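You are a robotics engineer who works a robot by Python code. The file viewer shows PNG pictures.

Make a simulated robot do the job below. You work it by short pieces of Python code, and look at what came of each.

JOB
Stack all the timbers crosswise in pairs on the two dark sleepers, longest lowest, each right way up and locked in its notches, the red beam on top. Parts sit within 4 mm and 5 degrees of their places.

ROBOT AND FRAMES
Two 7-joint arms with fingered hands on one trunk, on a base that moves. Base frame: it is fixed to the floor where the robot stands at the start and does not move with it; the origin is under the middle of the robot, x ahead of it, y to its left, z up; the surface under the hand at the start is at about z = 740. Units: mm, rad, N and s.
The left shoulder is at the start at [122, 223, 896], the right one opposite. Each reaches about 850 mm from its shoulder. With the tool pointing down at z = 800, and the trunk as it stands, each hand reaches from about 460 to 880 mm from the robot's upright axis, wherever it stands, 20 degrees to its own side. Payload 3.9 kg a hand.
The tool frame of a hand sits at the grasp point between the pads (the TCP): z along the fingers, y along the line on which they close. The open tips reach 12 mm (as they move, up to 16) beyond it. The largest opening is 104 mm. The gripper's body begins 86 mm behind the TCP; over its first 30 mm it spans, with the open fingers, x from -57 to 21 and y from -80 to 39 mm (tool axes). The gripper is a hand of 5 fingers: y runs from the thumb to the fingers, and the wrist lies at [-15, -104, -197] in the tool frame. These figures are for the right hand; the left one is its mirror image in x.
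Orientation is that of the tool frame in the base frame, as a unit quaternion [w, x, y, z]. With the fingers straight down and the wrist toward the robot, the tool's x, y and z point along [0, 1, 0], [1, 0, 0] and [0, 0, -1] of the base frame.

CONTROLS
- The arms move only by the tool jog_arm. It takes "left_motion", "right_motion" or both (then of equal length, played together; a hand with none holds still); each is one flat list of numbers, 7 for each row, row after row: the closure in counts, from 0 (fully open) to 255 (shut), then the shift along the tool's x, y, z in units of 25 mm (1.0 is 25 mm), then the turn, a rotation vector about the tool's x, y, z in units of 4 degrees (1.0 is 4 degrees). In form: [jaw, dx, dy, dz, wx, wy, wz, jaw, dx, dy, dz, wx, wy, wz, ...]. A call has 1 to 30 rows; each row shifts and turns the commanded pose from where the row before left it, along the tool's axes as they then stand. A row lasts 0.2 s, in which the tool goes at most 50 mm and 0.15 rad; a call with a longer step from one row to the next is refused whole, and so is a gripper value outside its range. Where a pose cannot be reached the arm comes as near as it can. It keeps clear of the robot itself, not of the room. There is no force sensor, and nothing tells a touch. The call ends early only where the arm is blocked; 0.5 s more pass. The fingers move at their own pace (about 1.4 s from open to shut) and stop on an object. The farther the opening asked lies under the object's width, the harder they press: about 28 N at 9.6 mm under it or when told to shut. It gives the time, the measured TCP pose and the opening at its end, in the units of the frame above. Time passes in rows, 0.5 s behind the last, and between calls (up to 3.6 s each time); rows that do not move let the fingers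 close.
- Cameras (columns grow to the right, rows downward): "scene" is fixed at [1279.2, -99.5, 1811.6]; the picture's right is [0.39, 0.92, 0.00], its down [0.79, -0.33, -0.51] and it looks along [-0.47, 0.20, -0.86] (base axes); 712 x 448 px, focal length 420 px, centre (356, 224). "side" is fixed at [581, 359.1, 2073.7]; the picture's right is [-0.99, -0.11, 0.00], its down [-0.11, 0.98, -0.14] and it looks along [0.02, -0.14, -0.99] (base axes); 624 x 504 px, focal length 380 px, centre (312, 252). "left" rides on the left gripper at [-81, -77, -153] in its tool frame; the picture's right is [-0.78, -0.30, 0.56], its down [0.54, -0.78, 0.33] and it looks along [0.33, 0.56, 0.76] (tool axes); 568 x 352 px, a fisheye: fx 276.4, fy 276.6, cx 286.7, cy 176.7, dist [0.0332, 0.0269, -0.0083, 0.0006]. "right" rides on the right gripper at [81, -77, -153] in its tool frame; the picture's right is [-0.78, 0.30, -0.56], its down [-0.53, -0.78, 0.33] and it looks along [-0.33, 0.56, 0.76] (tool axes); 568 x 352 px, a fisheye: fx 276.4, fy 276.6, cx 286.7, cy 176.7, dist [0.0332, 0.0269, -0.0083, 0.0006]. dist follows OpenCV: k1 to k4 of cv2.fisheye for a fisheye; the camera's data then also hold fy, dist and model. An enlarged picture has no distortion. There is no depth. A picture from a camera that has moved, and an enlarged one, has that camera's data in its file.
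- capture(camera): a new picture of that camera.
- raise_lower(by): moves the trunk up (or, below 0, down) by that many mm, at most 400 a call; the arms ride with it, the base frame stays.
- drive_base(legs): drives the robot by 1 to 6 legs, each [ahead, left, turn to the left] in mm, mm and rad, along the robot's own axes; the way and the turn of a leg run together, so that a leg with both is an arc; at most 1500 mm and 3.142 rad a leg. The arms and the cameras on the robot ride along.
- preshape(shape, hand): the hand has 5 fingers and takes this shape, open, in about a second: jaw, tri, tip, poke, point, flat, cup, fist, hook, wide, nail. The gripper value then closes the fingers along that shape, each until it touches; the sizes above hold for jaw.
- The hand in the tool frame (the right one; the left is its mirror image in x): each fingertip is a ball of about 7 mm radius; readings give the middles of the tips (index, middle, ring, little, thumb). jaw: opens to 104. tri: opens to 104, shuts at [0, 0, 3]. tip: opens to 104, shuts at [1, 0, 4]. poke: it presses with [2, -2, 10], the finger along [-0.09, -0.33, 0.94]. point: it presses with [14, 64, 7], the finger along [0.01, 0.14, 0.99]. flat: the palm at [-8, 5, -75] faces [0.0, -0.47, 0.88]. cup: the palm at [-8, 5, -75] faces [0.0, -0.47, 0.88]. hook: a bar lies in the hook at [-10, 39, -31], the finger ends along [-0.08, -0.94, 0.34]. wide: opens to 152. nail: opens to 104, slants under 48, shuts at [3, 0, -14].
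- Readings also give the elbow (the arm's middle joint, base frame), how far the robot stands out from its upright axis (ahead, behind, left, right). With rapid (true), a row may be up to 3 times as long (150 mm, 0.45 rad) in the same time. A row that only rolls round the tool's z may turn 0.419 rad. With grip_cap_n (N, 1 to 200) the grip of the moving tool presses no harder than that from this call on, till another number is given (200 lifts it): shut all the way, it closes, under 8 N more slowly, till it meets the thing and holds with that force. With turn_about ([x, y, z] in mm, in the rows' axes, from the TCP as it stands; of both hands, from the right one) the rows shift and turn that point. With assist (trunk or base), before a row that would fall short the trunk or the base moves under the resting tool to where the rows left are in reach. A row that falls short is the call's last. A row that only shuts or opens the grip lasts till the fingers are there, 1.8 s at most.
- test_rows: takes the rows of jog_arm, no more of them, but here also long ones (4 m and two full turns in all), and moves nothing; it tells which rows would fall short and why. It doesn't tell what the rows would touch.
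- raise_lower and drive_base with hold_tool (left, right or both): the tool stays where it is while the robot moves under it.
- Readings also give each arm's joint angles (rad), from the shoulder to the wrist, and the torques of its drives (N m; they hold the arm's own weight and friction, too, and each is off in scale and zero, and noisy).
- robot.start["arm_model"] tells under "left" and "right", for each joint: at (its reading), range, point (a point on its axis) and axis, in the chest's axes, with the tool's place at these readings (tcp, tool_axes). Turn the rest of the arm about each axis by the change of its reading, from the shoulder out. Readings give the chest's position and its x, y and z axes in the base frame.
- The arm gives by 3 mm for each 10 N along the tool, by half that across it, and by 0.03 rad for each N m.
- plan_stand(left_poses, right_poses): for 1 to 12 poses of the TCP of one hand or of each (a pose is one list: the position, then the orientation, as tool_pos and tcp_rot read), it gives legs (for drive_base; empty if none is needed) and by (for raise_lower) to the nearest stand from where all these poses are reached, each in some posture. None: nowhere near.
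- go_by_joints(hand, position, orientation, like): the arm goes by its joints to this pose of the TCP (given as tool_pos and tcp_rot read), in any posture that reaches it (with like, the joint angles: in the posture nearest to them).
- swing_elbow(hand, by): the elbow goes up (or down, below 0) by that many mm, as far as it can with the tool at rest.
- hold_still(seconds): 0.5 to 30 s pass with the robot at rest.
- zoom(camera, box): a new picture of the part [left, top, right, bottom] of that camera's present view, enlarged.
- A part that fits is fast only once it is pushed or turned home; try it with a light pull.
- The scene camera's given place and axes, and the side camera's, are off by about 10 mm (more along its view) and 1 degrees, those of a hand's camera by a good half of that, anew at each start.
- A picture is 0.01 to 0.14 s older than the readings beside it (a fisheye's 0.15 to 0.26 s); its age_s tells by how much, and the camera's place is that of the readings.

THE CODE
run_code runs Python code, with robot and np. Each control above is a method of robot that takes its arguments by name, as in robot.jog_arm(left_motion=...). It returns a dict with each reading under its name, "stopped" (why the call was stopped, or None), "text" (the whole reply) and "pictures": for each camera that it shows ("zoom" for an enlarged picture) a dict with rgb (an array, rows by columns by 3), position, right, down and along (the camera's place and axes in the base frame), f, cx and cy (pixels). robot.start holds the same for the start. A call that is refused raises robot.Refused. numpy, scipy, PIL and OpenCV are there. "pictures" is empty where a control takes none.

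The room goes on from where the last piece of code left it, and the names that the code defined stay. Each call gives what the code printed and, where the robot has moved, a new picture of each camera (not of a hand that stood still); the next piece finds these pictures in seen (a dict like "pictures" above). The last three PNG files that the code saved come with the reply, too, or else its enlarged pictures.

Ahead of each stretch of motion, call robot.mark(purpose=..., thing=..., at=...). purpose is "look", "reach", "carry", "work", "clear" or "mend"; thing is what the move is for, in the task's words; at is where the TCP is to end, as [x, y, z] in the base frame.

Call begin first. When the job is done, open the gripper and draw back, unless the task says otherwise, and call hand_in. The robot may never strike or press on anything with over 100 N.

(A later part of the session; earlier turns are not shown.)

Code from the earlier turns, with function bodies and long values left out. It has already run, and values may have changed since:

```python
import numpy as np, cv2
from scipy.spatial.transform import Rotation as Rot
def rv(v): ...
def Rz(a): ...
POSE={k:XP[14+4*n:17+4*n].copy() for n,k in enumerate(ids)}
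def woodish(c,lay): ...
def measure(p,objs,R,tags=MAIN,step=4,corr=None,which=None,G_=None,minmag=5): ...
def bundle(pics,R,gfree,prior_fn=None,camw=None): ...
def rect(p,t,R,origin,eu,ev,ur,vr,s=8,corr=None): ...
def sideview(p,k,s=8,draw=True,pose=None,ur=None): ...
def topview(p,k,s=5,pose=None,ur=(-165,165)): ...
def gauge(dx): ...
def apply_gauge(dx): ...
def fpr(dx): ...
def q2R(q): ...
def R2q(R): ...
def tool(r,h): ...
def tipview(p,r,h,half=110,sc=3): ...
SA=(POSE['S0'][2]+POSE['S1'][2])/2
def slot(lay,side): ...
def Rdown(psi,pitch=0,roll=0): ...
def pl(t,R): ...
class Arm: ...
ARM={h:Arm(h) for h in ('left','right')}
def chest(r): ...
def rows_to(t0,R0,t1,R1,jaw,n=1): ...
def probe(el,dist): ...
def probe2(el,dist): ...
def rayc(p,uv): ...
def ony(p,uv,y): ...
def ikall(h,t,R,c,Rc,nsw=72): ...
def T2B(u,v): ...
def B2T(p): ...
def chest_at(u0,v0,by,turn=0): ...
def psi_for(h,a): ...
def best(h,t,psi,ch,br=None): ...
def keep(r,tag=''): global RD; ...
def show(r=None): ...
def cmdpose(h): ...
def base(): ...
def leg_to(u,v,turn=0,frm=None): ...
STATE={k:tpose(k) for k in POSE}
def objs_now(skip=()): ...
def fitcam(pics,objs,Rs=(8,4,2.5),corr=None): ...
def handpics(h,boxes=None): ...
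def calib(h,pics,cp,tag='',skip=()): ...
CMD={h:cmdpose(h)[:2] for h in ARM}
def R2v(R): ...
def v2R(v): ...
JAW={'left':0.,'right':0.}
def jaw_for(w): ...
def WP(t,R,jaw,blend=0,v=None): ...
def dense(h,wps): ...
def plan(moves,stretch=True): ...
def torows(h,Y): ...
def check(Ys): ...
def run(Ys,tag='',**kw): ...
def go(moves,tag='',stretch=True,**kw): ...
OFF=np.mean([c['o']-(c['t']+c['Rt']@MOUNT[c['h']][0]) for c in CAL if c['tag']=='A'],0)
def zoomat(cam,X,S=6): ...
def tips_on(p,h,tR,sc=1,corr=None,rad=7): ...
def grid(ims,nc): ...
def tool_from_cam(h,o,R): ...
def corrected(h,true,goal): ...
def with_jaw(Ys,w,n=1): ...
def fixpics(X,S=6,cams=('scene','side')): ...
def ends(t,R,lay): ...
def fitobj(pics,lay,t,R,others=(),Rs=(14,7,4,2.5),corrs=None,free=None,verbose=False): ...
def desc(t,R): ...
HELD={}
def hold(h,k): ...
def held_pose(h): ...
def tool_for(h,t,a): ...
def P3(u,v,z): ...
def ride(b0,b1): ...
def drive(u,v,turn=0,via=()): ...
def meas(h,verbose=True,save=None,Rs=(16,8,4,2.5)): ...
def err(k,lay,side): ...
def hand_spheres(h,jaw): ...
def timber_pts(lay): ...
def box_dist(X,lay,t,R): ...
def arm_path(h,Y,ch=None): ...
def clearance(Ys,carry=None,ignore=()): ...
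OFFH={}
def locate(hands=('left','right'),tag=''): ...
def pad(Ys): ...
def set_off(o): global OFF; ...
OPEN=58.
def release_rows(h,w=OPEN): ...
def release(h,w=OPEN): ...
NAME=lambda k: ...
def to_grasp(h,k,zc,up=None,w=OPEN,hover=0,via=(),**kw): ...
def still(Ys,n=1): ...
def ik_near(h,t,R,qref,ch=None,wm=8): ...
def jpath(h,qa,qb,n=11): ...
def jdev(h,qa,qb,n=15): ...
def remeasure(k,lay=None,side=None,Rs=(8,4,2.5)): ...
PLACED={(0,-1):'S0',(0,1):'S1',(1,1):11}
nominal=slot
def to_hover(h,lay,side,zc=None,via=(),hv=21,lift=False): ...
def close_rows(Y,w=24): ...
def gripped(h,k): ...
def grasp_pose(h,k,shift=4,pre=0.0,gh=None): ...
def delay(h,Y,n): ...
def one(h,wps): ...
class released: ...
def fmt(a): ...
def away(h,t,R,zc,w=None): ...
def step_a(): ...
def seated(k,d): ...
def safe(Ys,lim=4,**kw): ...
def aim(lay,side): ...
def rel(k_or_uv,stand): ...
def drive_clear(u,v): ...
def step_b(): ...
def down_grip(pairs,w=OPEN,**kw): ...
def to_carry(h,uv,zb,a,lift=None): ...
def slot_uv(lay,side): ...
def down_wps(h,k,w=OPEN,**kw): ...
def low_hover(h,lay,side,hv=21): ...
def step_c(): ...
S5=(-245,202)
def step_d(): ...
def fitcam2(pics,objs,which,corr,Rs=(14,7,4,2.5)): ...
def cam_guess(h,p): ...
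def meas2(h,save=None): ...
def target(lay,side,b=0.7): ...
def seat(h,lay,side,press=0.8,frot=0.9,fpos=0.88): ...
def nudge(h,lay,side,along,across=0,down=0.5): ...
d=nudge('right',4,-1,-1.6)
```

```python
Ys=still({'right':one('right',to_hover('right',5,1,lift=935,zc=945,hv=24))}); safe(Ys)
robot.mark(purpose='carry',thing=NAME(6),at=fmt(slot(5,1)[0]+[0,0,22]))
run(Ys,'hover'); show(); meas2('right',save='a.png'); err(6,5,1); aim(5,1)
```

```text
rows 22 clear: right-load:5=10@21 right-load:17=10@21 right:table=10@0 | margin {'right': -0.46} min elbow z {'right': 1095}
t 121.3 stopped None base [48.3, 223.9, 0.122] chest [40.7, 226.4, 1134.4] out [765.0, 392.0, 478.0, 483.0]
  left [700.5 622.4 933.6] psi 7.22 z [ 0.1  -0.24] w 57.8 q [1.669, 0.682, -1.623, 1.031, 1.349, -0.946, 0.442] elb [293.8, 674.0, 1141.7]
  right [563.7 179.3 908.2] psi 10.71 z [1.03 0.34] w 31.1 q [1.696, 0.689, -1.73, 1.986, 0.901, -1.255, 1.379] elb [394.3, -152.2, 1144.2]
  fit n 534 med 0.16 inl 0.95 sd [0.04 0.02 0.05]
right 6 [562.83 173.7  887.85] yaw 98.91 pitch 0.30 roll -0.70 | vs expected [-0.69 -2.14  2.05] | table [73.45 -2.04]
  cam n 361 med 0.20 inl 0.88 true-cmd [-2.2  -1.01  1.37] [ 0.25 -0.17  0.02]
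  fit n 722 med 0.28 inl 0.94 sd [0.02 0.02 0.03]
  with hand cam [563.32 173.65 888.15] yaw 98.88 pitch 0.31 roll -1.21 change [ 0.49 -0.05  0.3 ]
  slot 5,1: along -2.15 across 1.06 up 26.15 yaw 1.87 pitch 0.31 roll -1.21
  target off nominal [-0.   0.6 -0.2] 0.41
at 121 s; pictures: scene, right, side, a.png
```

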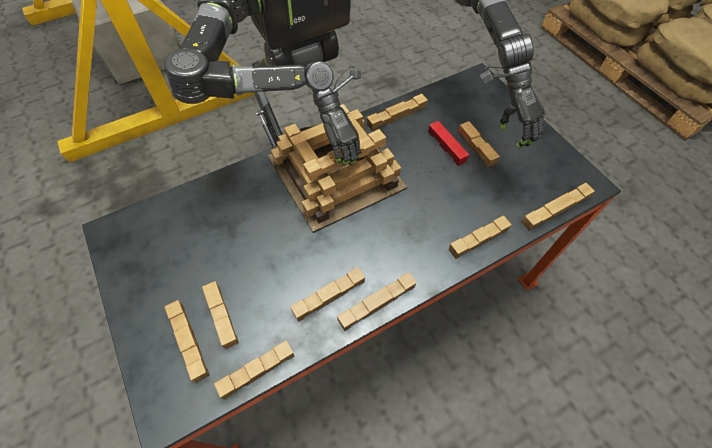

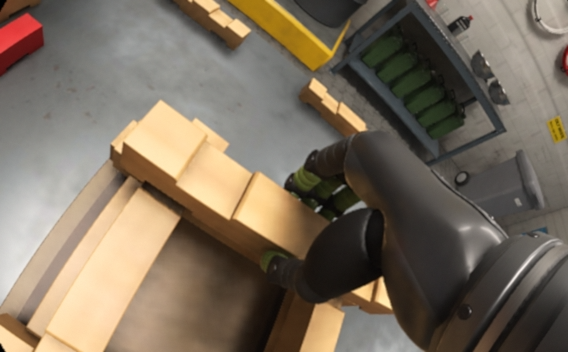

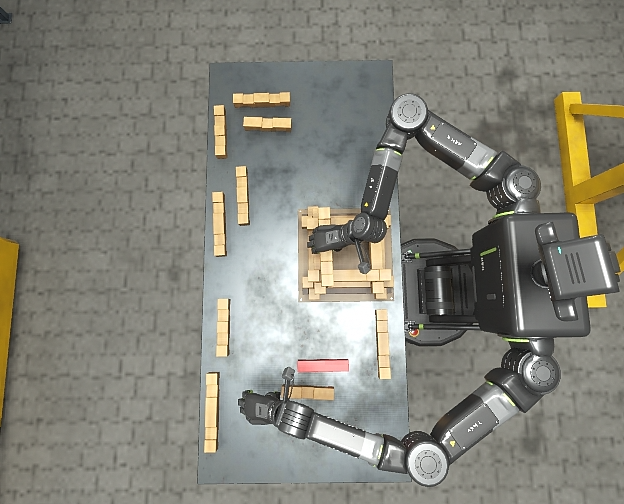

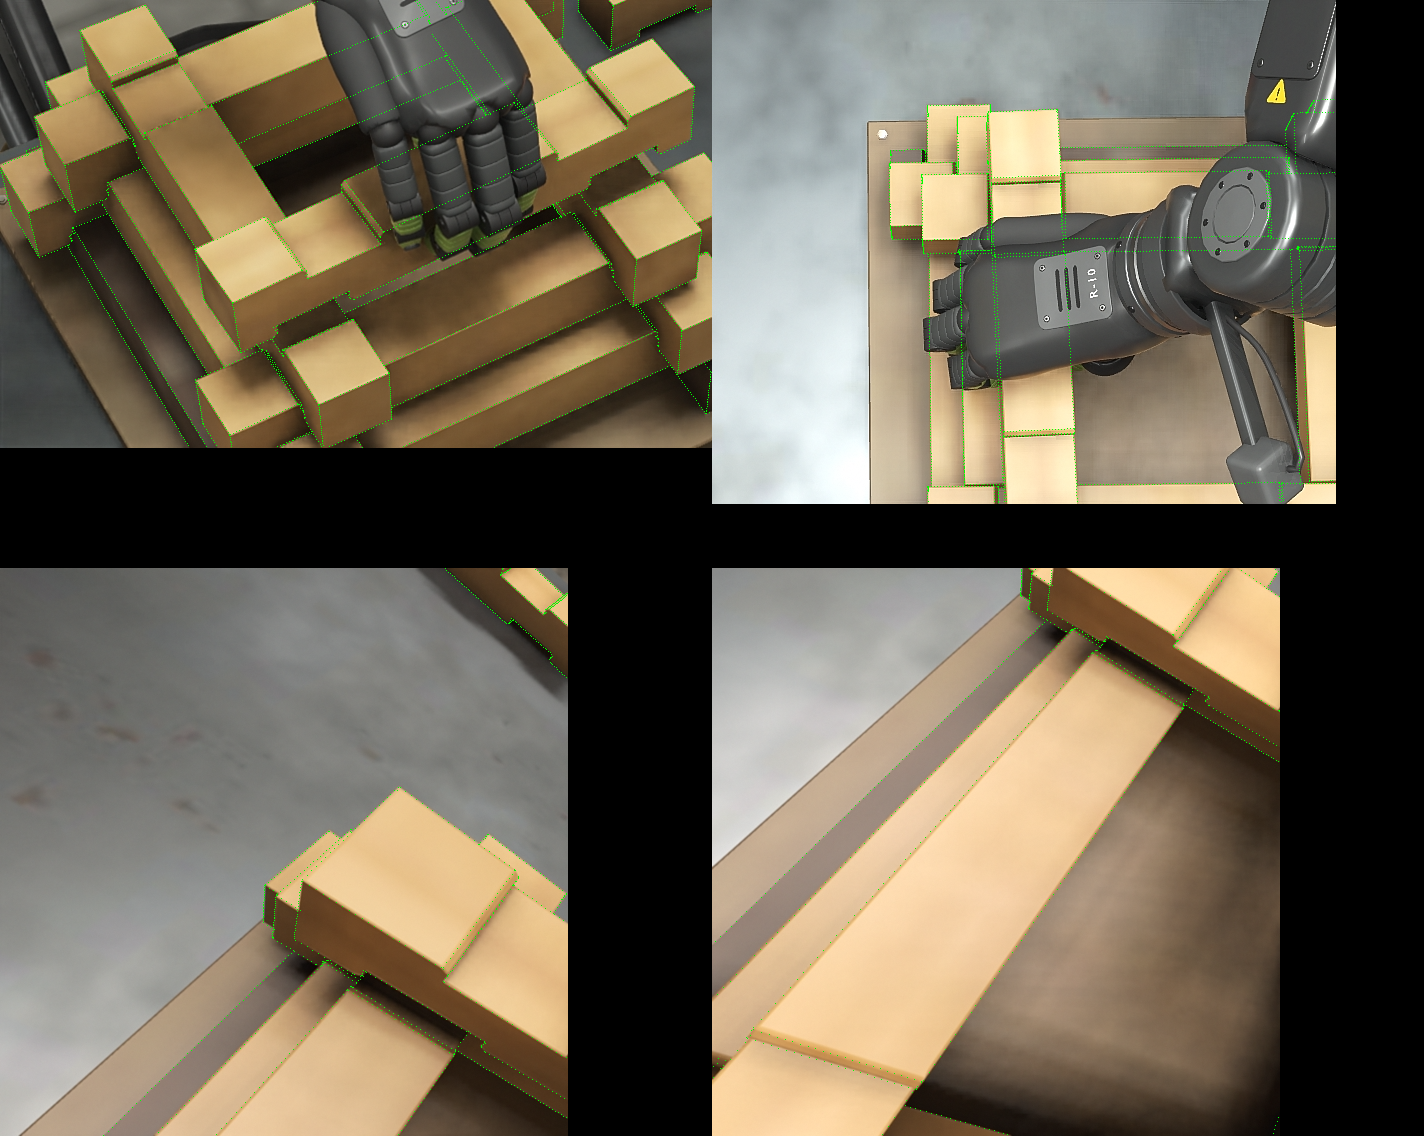

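```python
d=seat('right',5,1); print(seated(6,d)); show()
S5r=rel(9,S5); print(S5r)
```

```text
rows 5
  fit n 508 med 0.15 inl 0.94 sd [0.04 0.02 0.05]
right 6 [563.72 175.67 862.  ] yaw 97.14 pitch 0.07 roll 0.35 | vs expected [ 0.2  -0.17  1.  ] | table [74.58 -0.19]
  slot 5,1: along -0.19 across 0.42 up 0.00 yaw 0.12 pitch 0.07 roll 0.35
True
t 122.8 stopped None base [48.3, 223.9, 0.122] chest [41.0, 227.5, 1135.1] out [764.0, 392.0, 478.0, 475.0]
  left [700.4 622.5 933.8] psi 7.22 z [ 0.1  -0.24] w 57.8 q [1.667, 0.681, -1.623, 1.03, 1.351, -0.944, 0.442] elb [293.8, 674.0, 1141.7]
  right [565.3 180.6 881.9] psi 9.65 z [-0.28 -0.51] w 31.1 q [1.646, 0.66, -1.745, 1.946, 0.866, -1.251, 1.4] elb [394.7, -141.7, 1130.3]
[ 255.42 -202.92]
at 123 s; pictures: scene, right, side, 728_zoom.png, 729_zoom.png, 730_zoom.png
```

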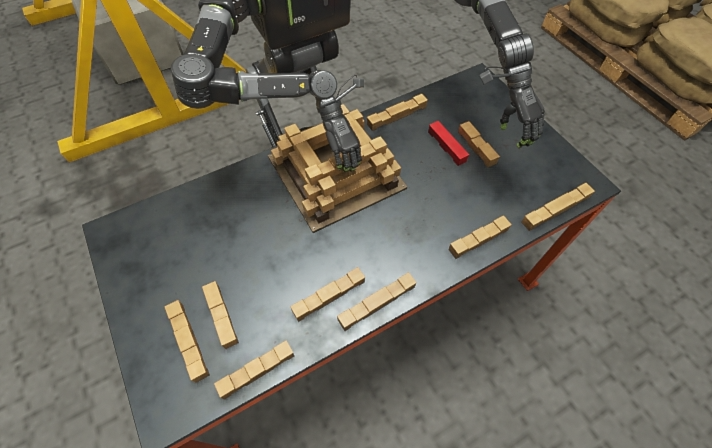

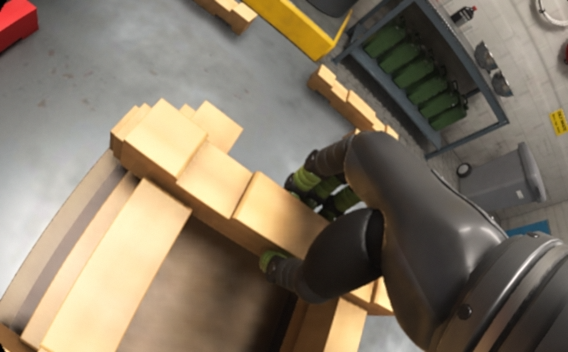

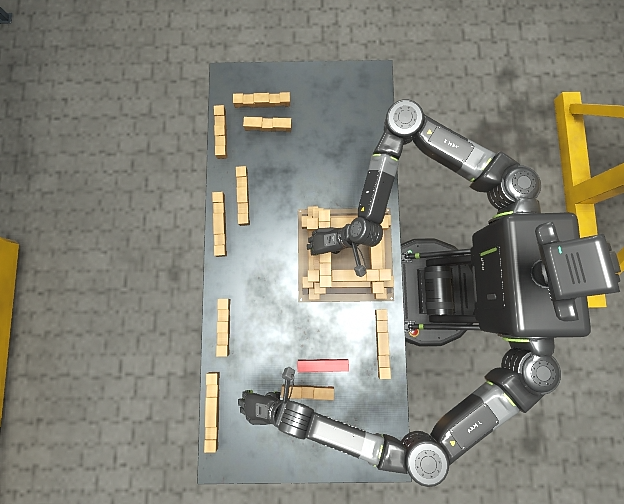

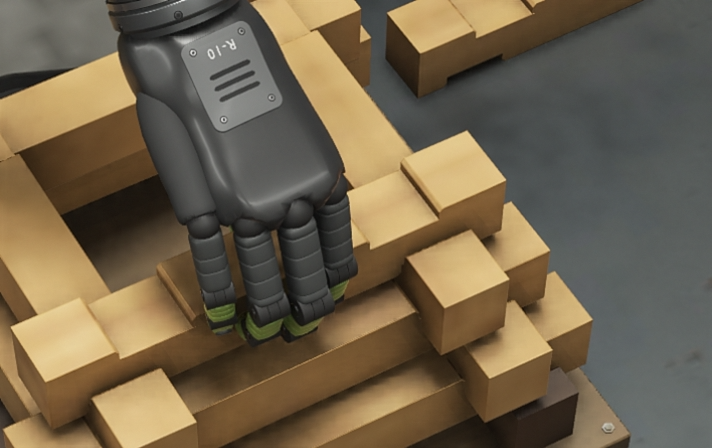

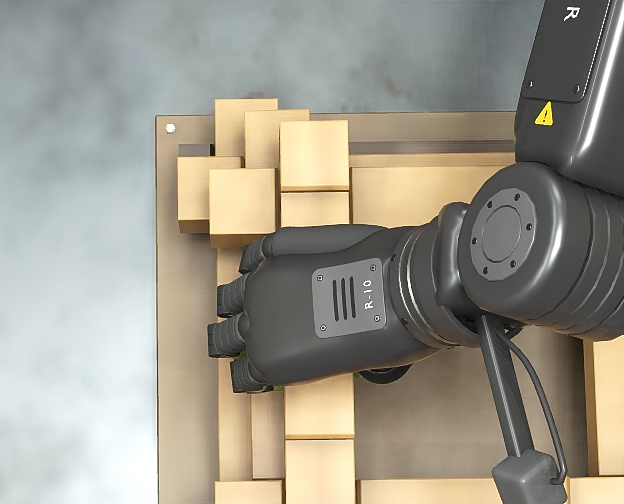

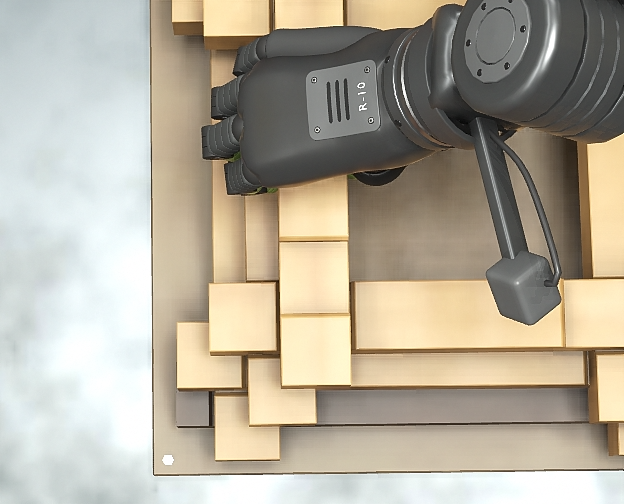

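```python
def step_e(): return {'right':one('right',away('right',P3(*rel(9,S5),935),grasp_pose('right',9)[1],955))}
with released('right'): safe(step_e())
release('right'); run(step_e(),'away'); remeasure(6,side=1)
drive_clear(*S5); robot.mark(purpose='reach',thing='timbers of layers 5 and 6',at=fmt(grasp_pose('left',19)[0]))
drive(*S5); show(); locate(tag='S5')
```

```text
rows 11 clear: right:6=8@1 right:3=15@0 | margin {'right': 0.56} min elbow z {'right': 1126}
6 moved [0.08 0.03 0.06] 0.07 deg n 653 inl 0.99
  slot 5,1: along -0.18 across 0.34 up 0.06 yaw 0.13 pitch 0.09 roll 0.28
drive clearance {'left': (np.float64(147.68592266089775), '19'), 'right': (np.float64(137.03537779200514), '5')}
base [-244.61  211.29] -0.3674207094690556
t 129.1 stopped None base [221.1, 346.6, 0.116] chest [215.4, 340.2, 1133.7] out [764.0, 393.0, 479.0, 489.0]
  left [875.3 735.9 935.3] psi 7.13 z [0. 0.] w 57.8 q [1.674, 0.684, -1.625, 1.04, 1.342, -0.951, 0.447] elb [467.0, 789.2, 1141.4]
  right [941.  106.3 936. ] psi 10.23 z [-0.01  0.16] w 56.8 q [1.669, 0.723, -1.618, 1.077, 1.384, -0.937, 0.372] elb [560.9, -48.8, 1137.2]
left n 269 e 0.09 true-cmd [-1.63  2.42 -0.41] [0.18 0.27 0.  ] true-reading [-2.    0.34 -0.33]
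right n 225 e 0.06 true-cmd [-1.1   1.51  0.38] [0.21 0.14 0.04] true-reading [-1.28  2.67 -1.04]
at 129 s; pictures: scene, right, left, side, 755_zoom.png, 756_zoom.png, 757_zoom.png
```

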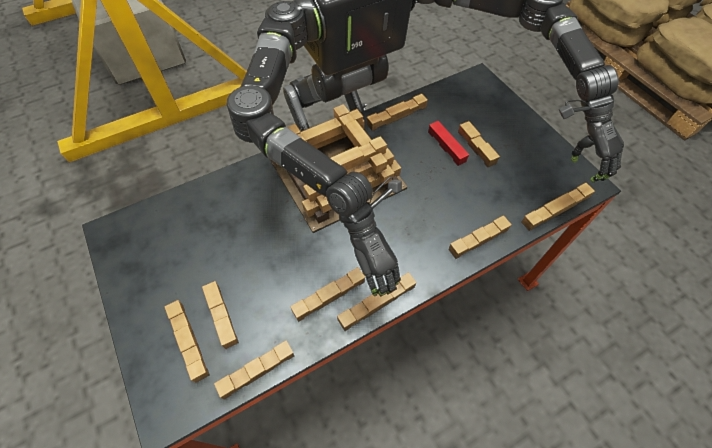

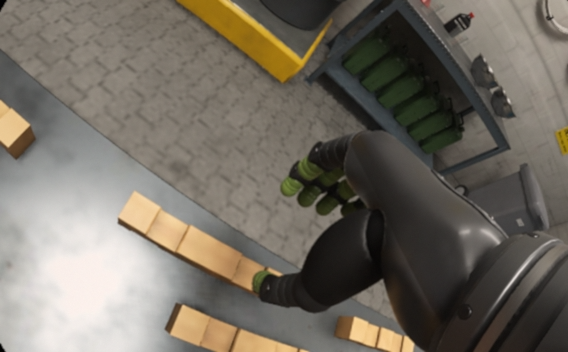

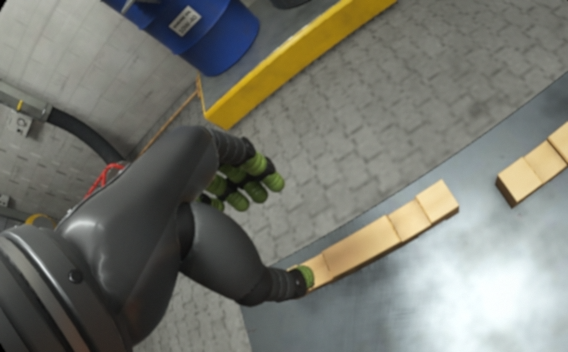

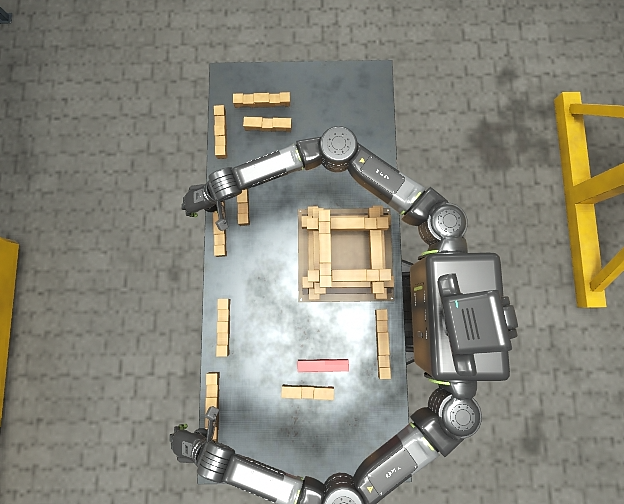

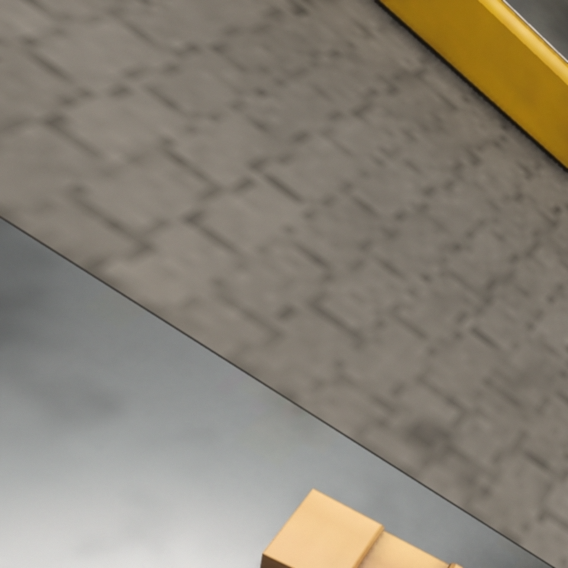

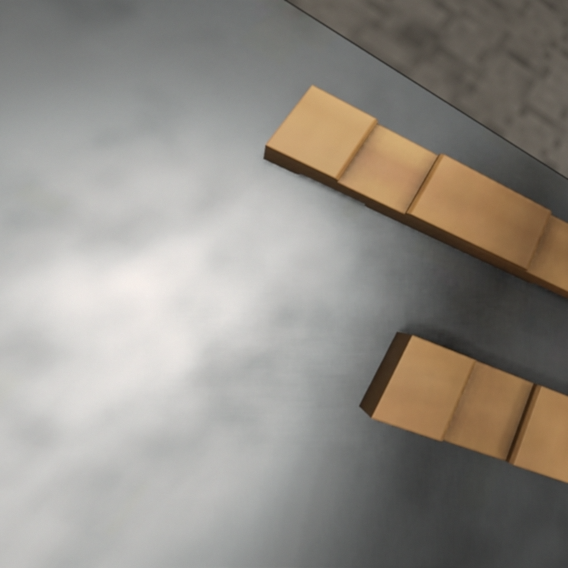

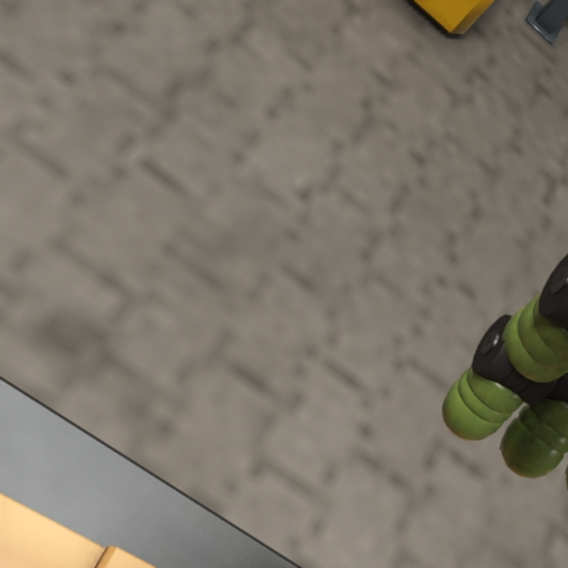

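```python
set_off((OFFH['left']+OFFH['right'])/2); down_grip([('left',19),('right',9)]); show()
assert all(25<RD[h+'_gripper_width']<34 for h in ARM)
P2=(-480,-30)
Ys=plan({'left':to_carry('left',rel(slot_uv(5,-1),P2),922,slot(5,-1)[1]),'right':to_carry('right',rel((30,-320),P2),925,slot(6,-1)[1])}); safe(Ys)
robot.mark(purpose='carry',thing='timbers of layers 5 and 6',at=fmt(slot(5,-1)[0]+[0,0,22]))
run(Ys,'lift'); meas('left'); meas('right'); drive_clear(*P2); drive(*P2); show()
meas2('left',save='a.png'); err(19,5,-1); aim(5,-1); meas('right');
```

```text
rows 8 clear: left:19=8@6 right:9=9@6 right:table=10@8 left:table=10@8 right:8=22@8 | margin {'left': 0.76, 'right': 0.8} min elbow z {'left': 1048, 'right': 1046}
  fit n 575 med 0.14 inl 0.97 sd [0.02 0.03 0.05]
left 19 [872.47 732.38 740.16] yaw 100.58 pitch 0.13 roll 0.00 moved [-1.94 -2.99  0.16] 3.43 deg in tool [ 1.76 -3.5  21.74] w 30.3
  fit n 565 med 0.17 inl 0.96 sd [0.02 0.02 0.05]
right 9 [940.13 110.44 740.12] yaw 96.38 pitch 0.07 roll 0.00 moved [-1.39  0.47  0.12] -3.78 deg in tool [-3.78 -2.1  20.98] w 31.5
t 133.2 stopped None base [221.1, 346.6, 0.116] chest [215.7, 340.7, 1136.3] out [758.0, 392.0, 442.0, 455.0]
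  left [877.9 729.1 761.9] psi 7.13 z [0. 0.] w 30.3 q [1.368, 0.559, -1.635, 0.815, 1.267, -0.648, 0.442] elb [482.3, 754.7, 1055.0]
  right [942.6 111.7 760.9] psi 10.14 z [0.06 0.25] w 31.5 q [1.361, 0.602, -1.627, 0.864, 1.314, -0.63, 0.354] elb [569.5, -14.1, 1054.4]
rows 20 clear: right:table=10@0 left:table=10@0 right:8=24@0 | margin {'left': 0.23, 'right': 0.57} min elbow z {'left': 1053, 'right': 1051}
  fit n 512 med 0.17 inl 0.91 sd [0.05 0.04 0.06]
left 19 [620.   425.2  922.03] yaw 95.75 pitch 0.33 roll 0.03 | vs expected [ 0.59 -0.63  0.03] | table [160.9 240.6]
  fit n 476 med 0.15 inl 0.95 sd [0.04 0.02 0.05]
right 9 [763.04 123.08 925.08] yaw -171.52 pitch -0.84 roll -0.84 | vs expected [0.35 2.03 0.08] | table [265.98 -76.73]
drive clearance {'left': (np.float64(23.141847807209217), '6'), 'right': (np.float64(26.03024633137126), '6')}
base [-484.6   -40.89] 0.03364974712252025
t 141.1 stopped None base [13.7, 67.0, 0.123] chest [11.3, 65.9, 1134.4] out [579.0, 394.0, 417.0, 545.0]
  left [419.2 151.5 944.5] psi 3.65 z [-0.08 -0.08] w 30.2 q [1.752, 0.485, -1.637, 2.206, 0.993, -1.564, 1.684] elb [302.1, 463.6, 1165.4]
  right [ 556.  -151.   946.9] psi 100.78 z [-0.01  0.11] w 30.1 q [1.541, 0.934, -1.358, 1.314, 2.094, -1.48, -1.265] elb [311.0, -372.6, 1112.0]
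  fit n 649 med 0.15 inl 0.95 sd [0.03 0.02 0.04]
left 19 [415.82 152.32 922.53] yaw 96.09 pitch 0.33 roll 0.11 | vs expected [ 0.48 -1.82  0.01] | table [-75.07  -5.3 ]
  cam n 586 med 0.30 inl 0.85 true-cmd [0.45 0.95 0.76] [0.03 0.28 0.02]
  fit n 783 med 0.29 inl 0.80 sd [0.03 0.03 0.03]
  with hand cam [416.32 152.15 923.16] yaw 96.23 pitch 0.18 roll 0.31 change [ 0.51 -0.17  0.64]
  slot 5,-1: along -5.53 across -0.41 up 61.16 yaw -0.79 pitch 0.18 roll 0.31
  target off nominal [-0.   0.6 -0.2] 0.41
  fit n 467 med 0.12 inl 0.96 sd [0.03 0.02 0.05]
right 9 [ 559.43 -149.64  925.36] yaw -171.14 pitch -0.66 roll -0.19 | vs expected [ 0.6  -2.53 -0.49] | table [  30.59 -322.54]
at 141 s; pictures: scene, right, left, side, a.png
```

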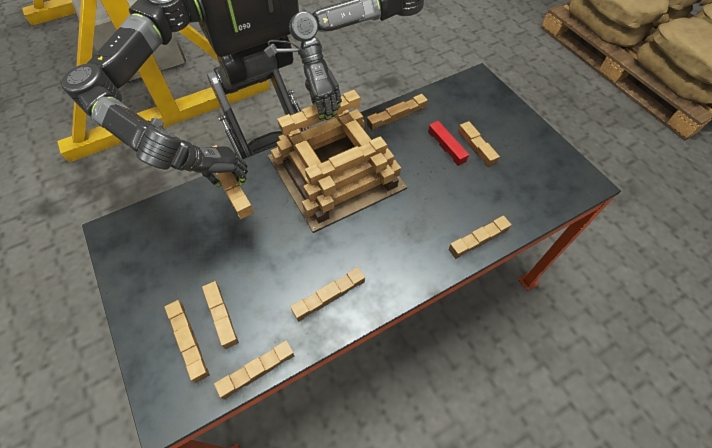

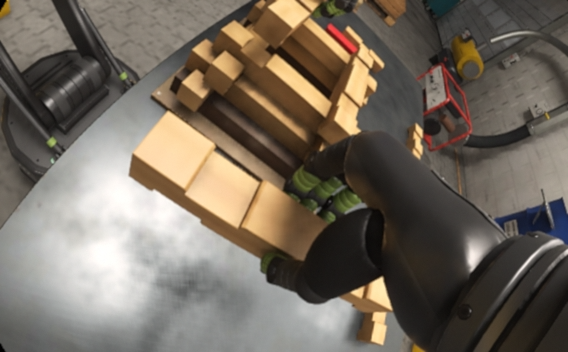

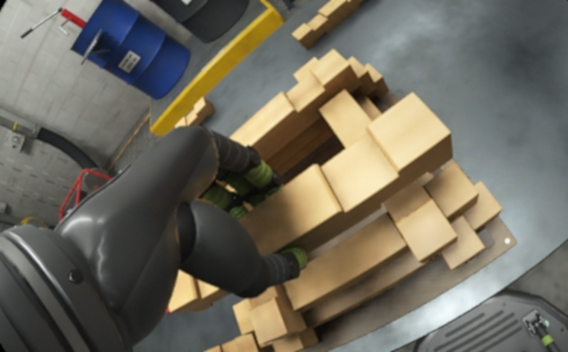

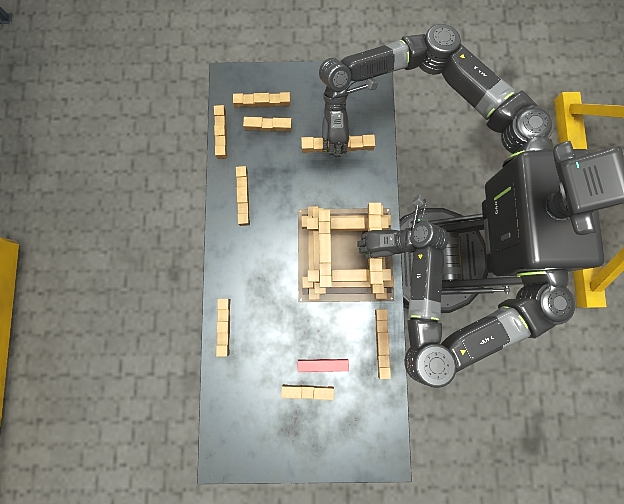

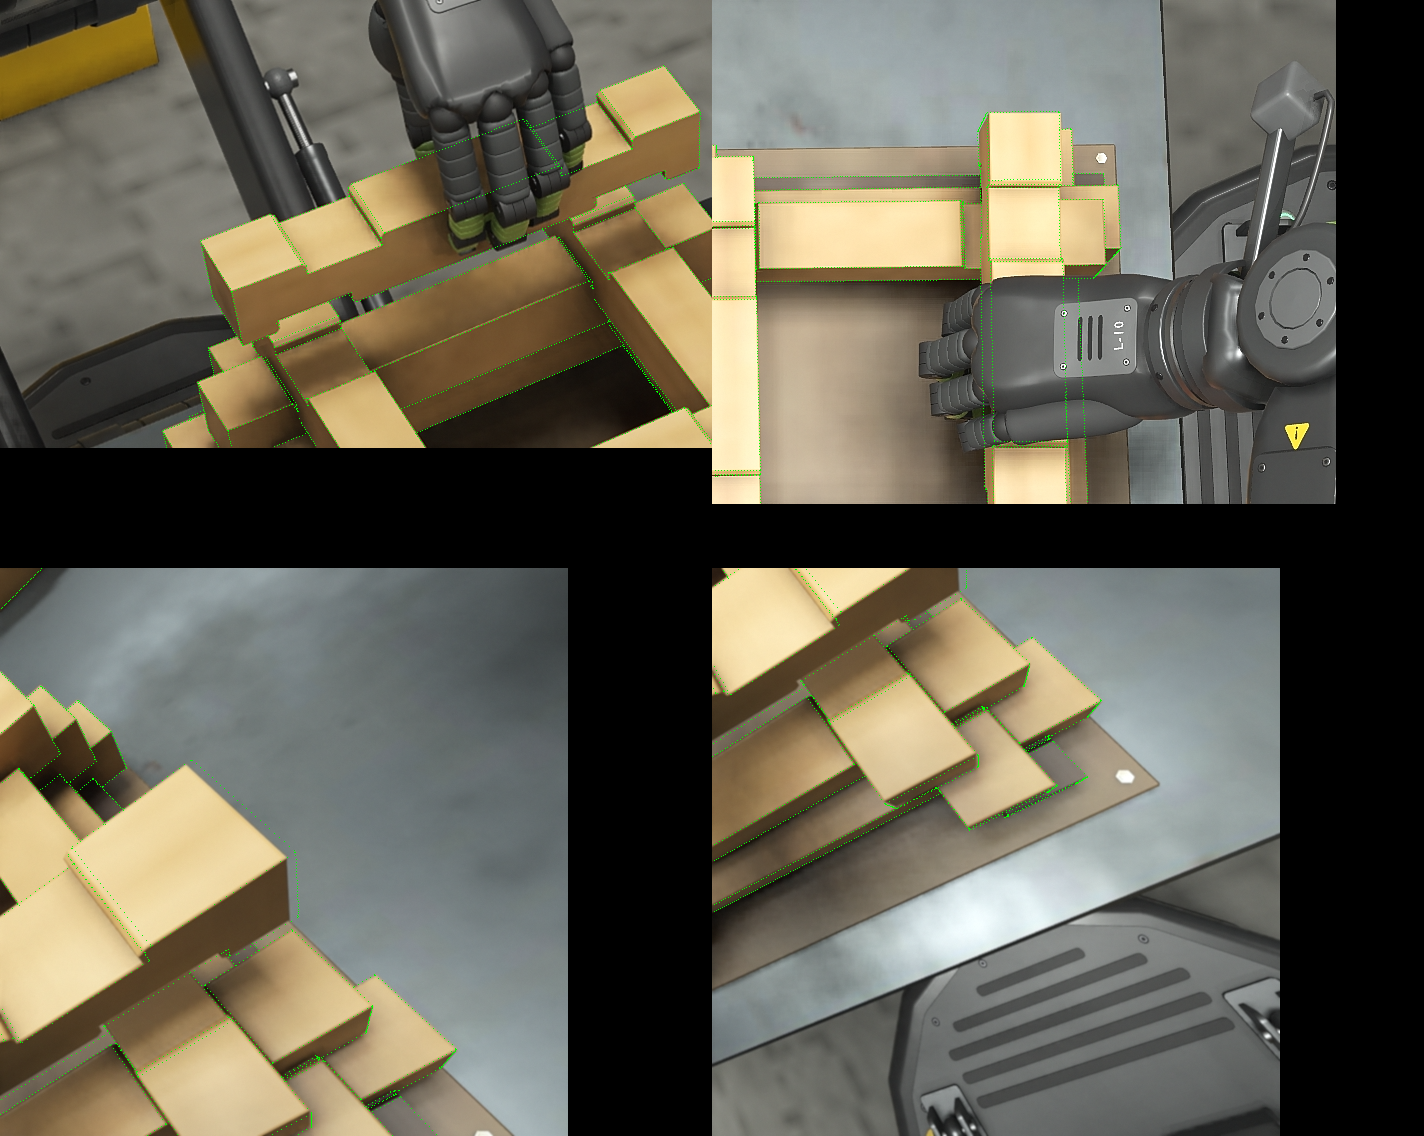

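```python
set_off([-0.3,0.6,0.5]); meas('left')
def place(h,lay,side):
    k=HELD[h][0]; robot.mark(purpose='carry',thing=NAME(k),at=fmt(slot(lay,side)[0]+[0,0,22]))
    Ys=still(plan({h:low_hover(h,lay,side)})); safe(Ys,lim=2); run(Ys,'hover'); meas(h); d,dy=err(k,lay,side); aim(lay,side)
    assert abs(d[0])<4 and abs(d[1])<4
    d=seat(h,lay,side); print('seated',seated(k,d)); return d
d=place('left',5,-1); show()
ch=chest(RD); q=POSE[15]; print(best('left',[q[0],q[1],762],psi_for('left',q[2]),ch))
```

```text
fit n 654 med 0.15 inl 0.94 sd [0.03 0.02 0.04]
left 19 [415.81 152.33 922.5 ] yaw 96.09 pitch 0.33 roll 0.11 | vs expected [-0.51  0.17 -0.66] | table [-75.08  -5.3 ]
rows 5 clear: left-load:5=7@4 left-load:17=7@4 | margin {'left': 0.3} min elbow z {'left': 1129}
  fit n 659 med 0.18 inl 0.94 sd [0.04 0.02 0.05]
left 19 [415.04 158.25 883.17] yaw 97.82 pitch 0.14 roll 0.33 | vs expected [0.4  0.73 0.37] | table [-75.11   0.67]
  slot 5,-1: along 0.67 across 0.11 up 21.17 yaw 0.81 pitch 0.14 roll 0.33
  target off nominal [-0.   0.6 -0.2] 0.41
rows 4
  fit n 635 med 0.19 inl 0.92 sd [0.03 0.02 0.05]
left 19 [414.43 157.71 861.99] yaw 97.82 pitch 0.05 roll 0.41 | vs expected [-0.21  0.19  0.99] | table [-75.79   0.21]
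  slot 5,-1: along 0.21 across 0.79 up -0.01 yaw 0.81 pitch 0.05 roll 0.41
seated True
t 143.4 stopped None base [13.7, 67.1, 0.123] chest [10.3, 66.5, 1134.5] out [580.0, 393.0, 422.0, 544.0]
  left [417.  157.1 882.7] psi 4.62 z [ 0.26 -0.4 ] w 29.9 q [1.625, 0.487, -1.735, 2.208, 0.803, -1.536, 1.749] elb [299.8, 465.7, 1120.7]
  right [ 555.9 -149.8  946.7] psi 100.91 z [-0.02  0.23] w 30.0 q [1.541, 0.932, -1.358, 1.312, 2.094, -1.48, -1.265] elb [311.0, -372.6, 1112.0]
m=0.29 q=[-0.08  0.21  0.4   2.22  0.42 -1.5  -0.16] elb=[-482.  259.  814.]
at 143 s; pictures: scene, left, side, 819_zoom.png, 820_zoom.png, 821_zoom.png
```

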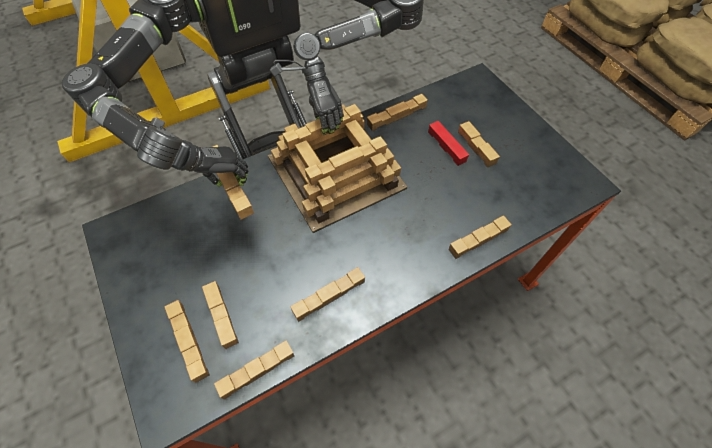

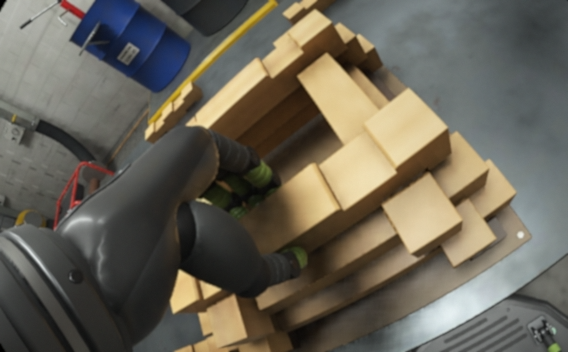

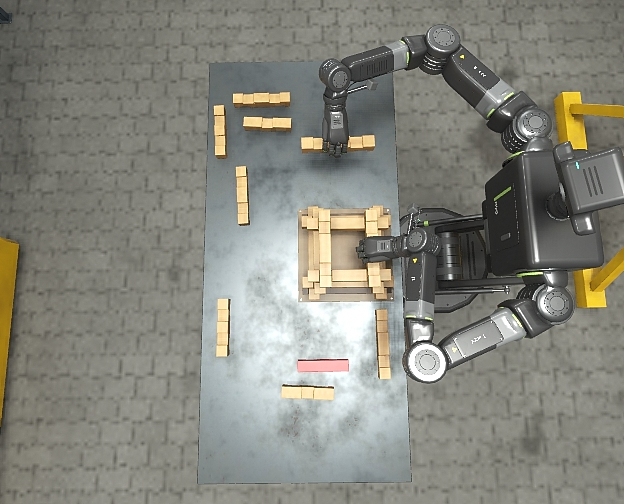

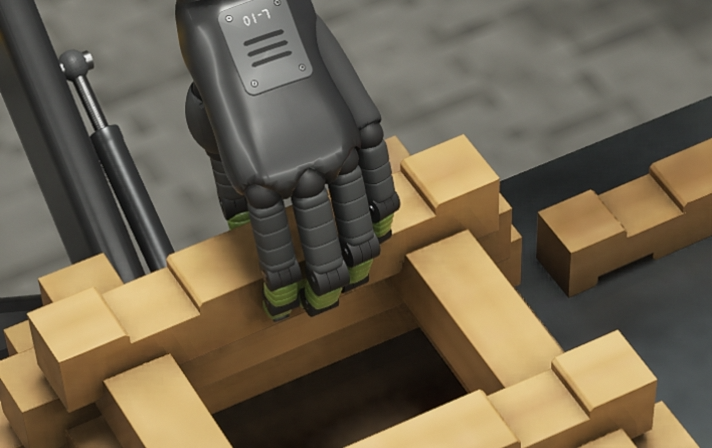

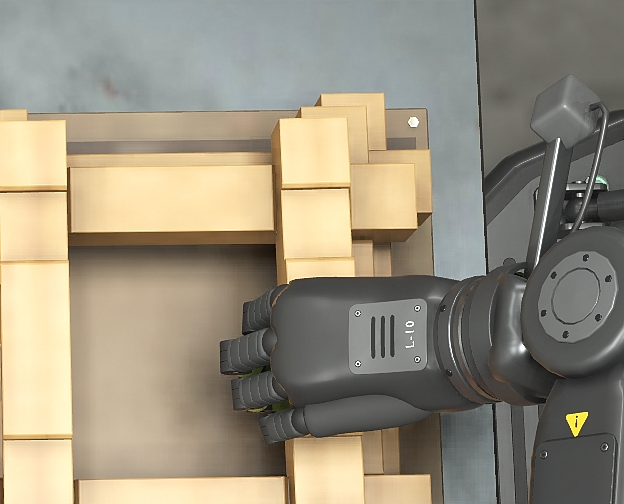

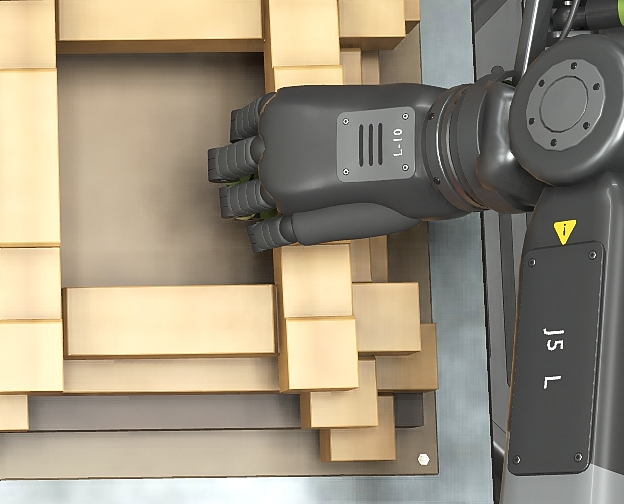

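```python
def step_f():
    Rg=grasp_pose('left',15)[1]
    YL=one('left',to_grasp('left',15,955,via=[WP(P3(-70,250,945),Rg,jaw_for(OPEN),70)])); YR=one('right',to_hover('right',6,-1,zc=958,hv=22))
    return pad({'left':YL,'right':delay('right',YR,max(0,len(YL)-len(YR)))})
with released('left'): safe(step_f())
release('left'); Ys=step_f(); Ys['left']=close_rows(Ys['left'])
robot.mark(purpose='carry',thing=NAME(9),at=fmt(slot(6,-1)[0]+[0,0,22]))
run(pad(Ys),'hover'); show(); gripped('left',15); remeasure(19,side=-1); meas('right',save='a.png'); err(9,6,-1); aim(6,-1)
```

```text
rows 18 clear: left:19=6@0 right-load:6=8@18 right-load:19=8@18 left:15=8@17 left:table=10@18 left:13=17@0 left:17=24@0 | margin {'left': -0.35, 'right': 0.52} min elbow z {'left': 1098, 'right': 1045}
t 150.9 stopped None base [13.7, 67.0, 0.123] chest [8.2, 69.9, 1134.9] out [553.0, 393.0, 617.0, 443.0]
  left [338.8 452.4 761.4] psi 7.87 z [-0.17  0.15] w 28.5 q [1.363, 1.459, -1.96, 2.224, 0.367, -0.792, 1.358] elb [31.5, 622.6, 1111.5]
  right [493.8 102.4 928.2] psi 99.29 z [-0.79 -0.18] w 30.4 q [1.548, 0.541, -1.457, 1.559, 1.888, -1.117, -0.679] elb [380.7, -265.6, 1107.2]
  fit n 599 med 0.19 inl 0.91 sd [0.04 0.04 0.05]
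left 15 [332.45 453.74 740.09] yaw 99.73 pitch 0.11 roll -0.02 moved [-2.48 -1.69  0.09] 1.89 deg in tool [ 2.66 -3.69 21.91] w 28.5
19 moved [-0.11 -0.05  0.07] 0.12 deg n 658 inl 0.90
  slot 5,-1: along 0.18 across 0.91 up 0.06 yaw 0.74 pitch 0.04 roll 0.31
  fit n 538 med 0.20 inl 0.84 sd [0.04 0.02 0.06]
right 9 [495.99 102.42 905.89] yaw -173.38 pitch 0.79 roll -0.32 | vs expected [-1.75  1.17  0.09] | table [ -1.59 -64.62]
  slot 6,-1: along -1.59 across 1.38 up 21.89 yaw -0.39 pitch -0.79 roll 0.32
  target off nominal [ 0.   0.  -0.2] 0.00
at 151 s; pictures: scene, right, left, side, a.png
```

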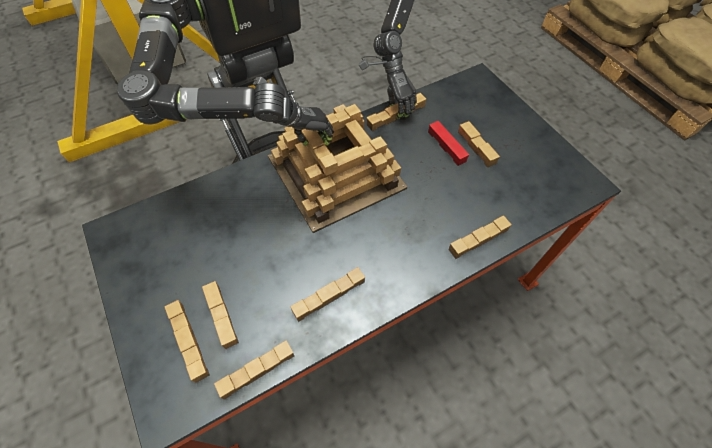

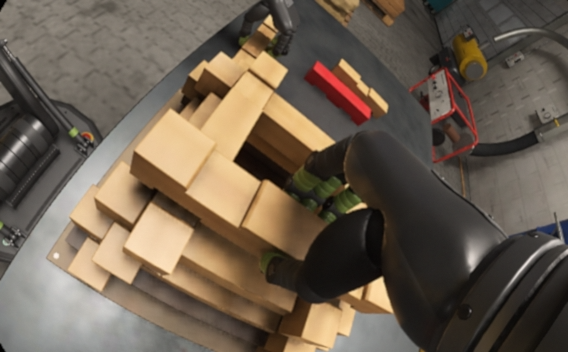

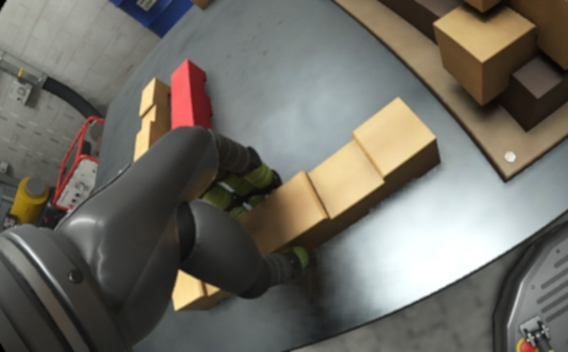

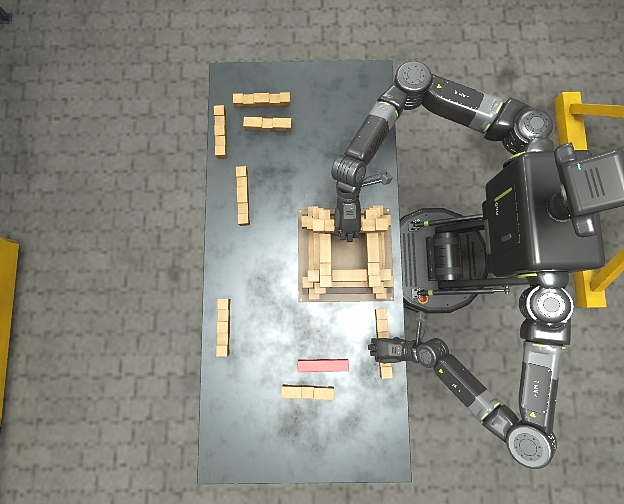

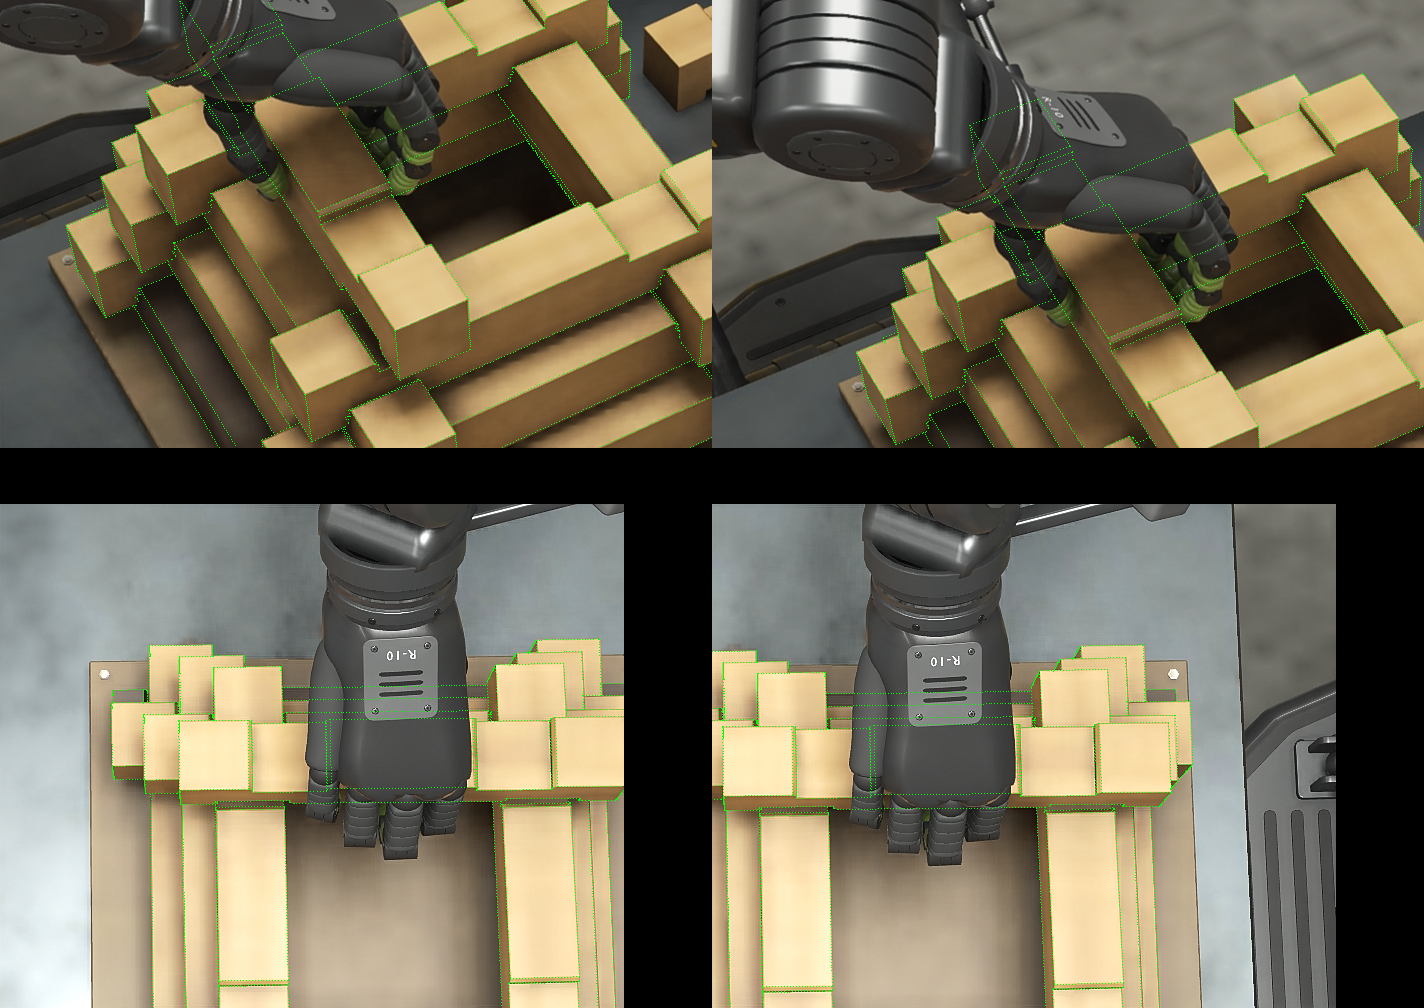

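```python
d=seat('right',6,-1); assert seated(9,d)
S7=(-295,-440)
ch=chest_at(*S7,200)
for h,k in(('right',1),('left',8)): q=POSE[k]; print(best(h,[q[0],q[1],765],psi_for(h,q[2]),ch))
def step_g():
    YR=one('right',away('right',P3(*rel(1,S7),975),grasp_pose('right',1)[1],975)); YL=one('left',to_hover('left',6,1,lift=905,zc=965,hv=24,via=[WP(P3(-70,260,960),Rdown(SA-np.radians(28)),JAW['left'],60)]))
    return still(pad({'left':YL,'right':YR}))
with released('right'): Ys=step_g(); clearance(Ys); print(check(Ys),rel(1,S7),rel(8,S7))
```

```text
rows 4
  fit n 536 med 0.22 inl 0.86 sd [0.06 0.02 0.07]
right 9 [498.7  100.85 883.88] yaw -173.22 pitch -0.04 roll -0.10 | vs expected [ 0.96 -0.4   0.88] | table [  0.91 -66.52]
  slot 6,-1: along 0.91 across -0.52 up -0.12 yaw -0.23 pitch 0.04 roll 0.10
m=0.74 q=[ 1.43  0.4  -1.78  0.78 -0.81  1.08  1.65] elb=[  39. -773. 1063.]
m=0.99 q=[ 1.28  0.59 -1.48  1.19  0.83 -0.88  0.89] elb=[   3.  -52. 1032.]
rows 22 clear: right:9=9@1 left-load:6=10@21 left-load:19=10@21 left:table=10@0 right:5=18@0 right:6=18@0 | margin {'left': -0.04, 'right': 0.64} min elbow z {'left': 1007, 'right': 1096}
True [ 105.67 -181.82] [171.28 185.33]
at 152 s; pictures: scene, right, side, 843_zoom.png, 844_zoom.png, 845_zoom.png
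```

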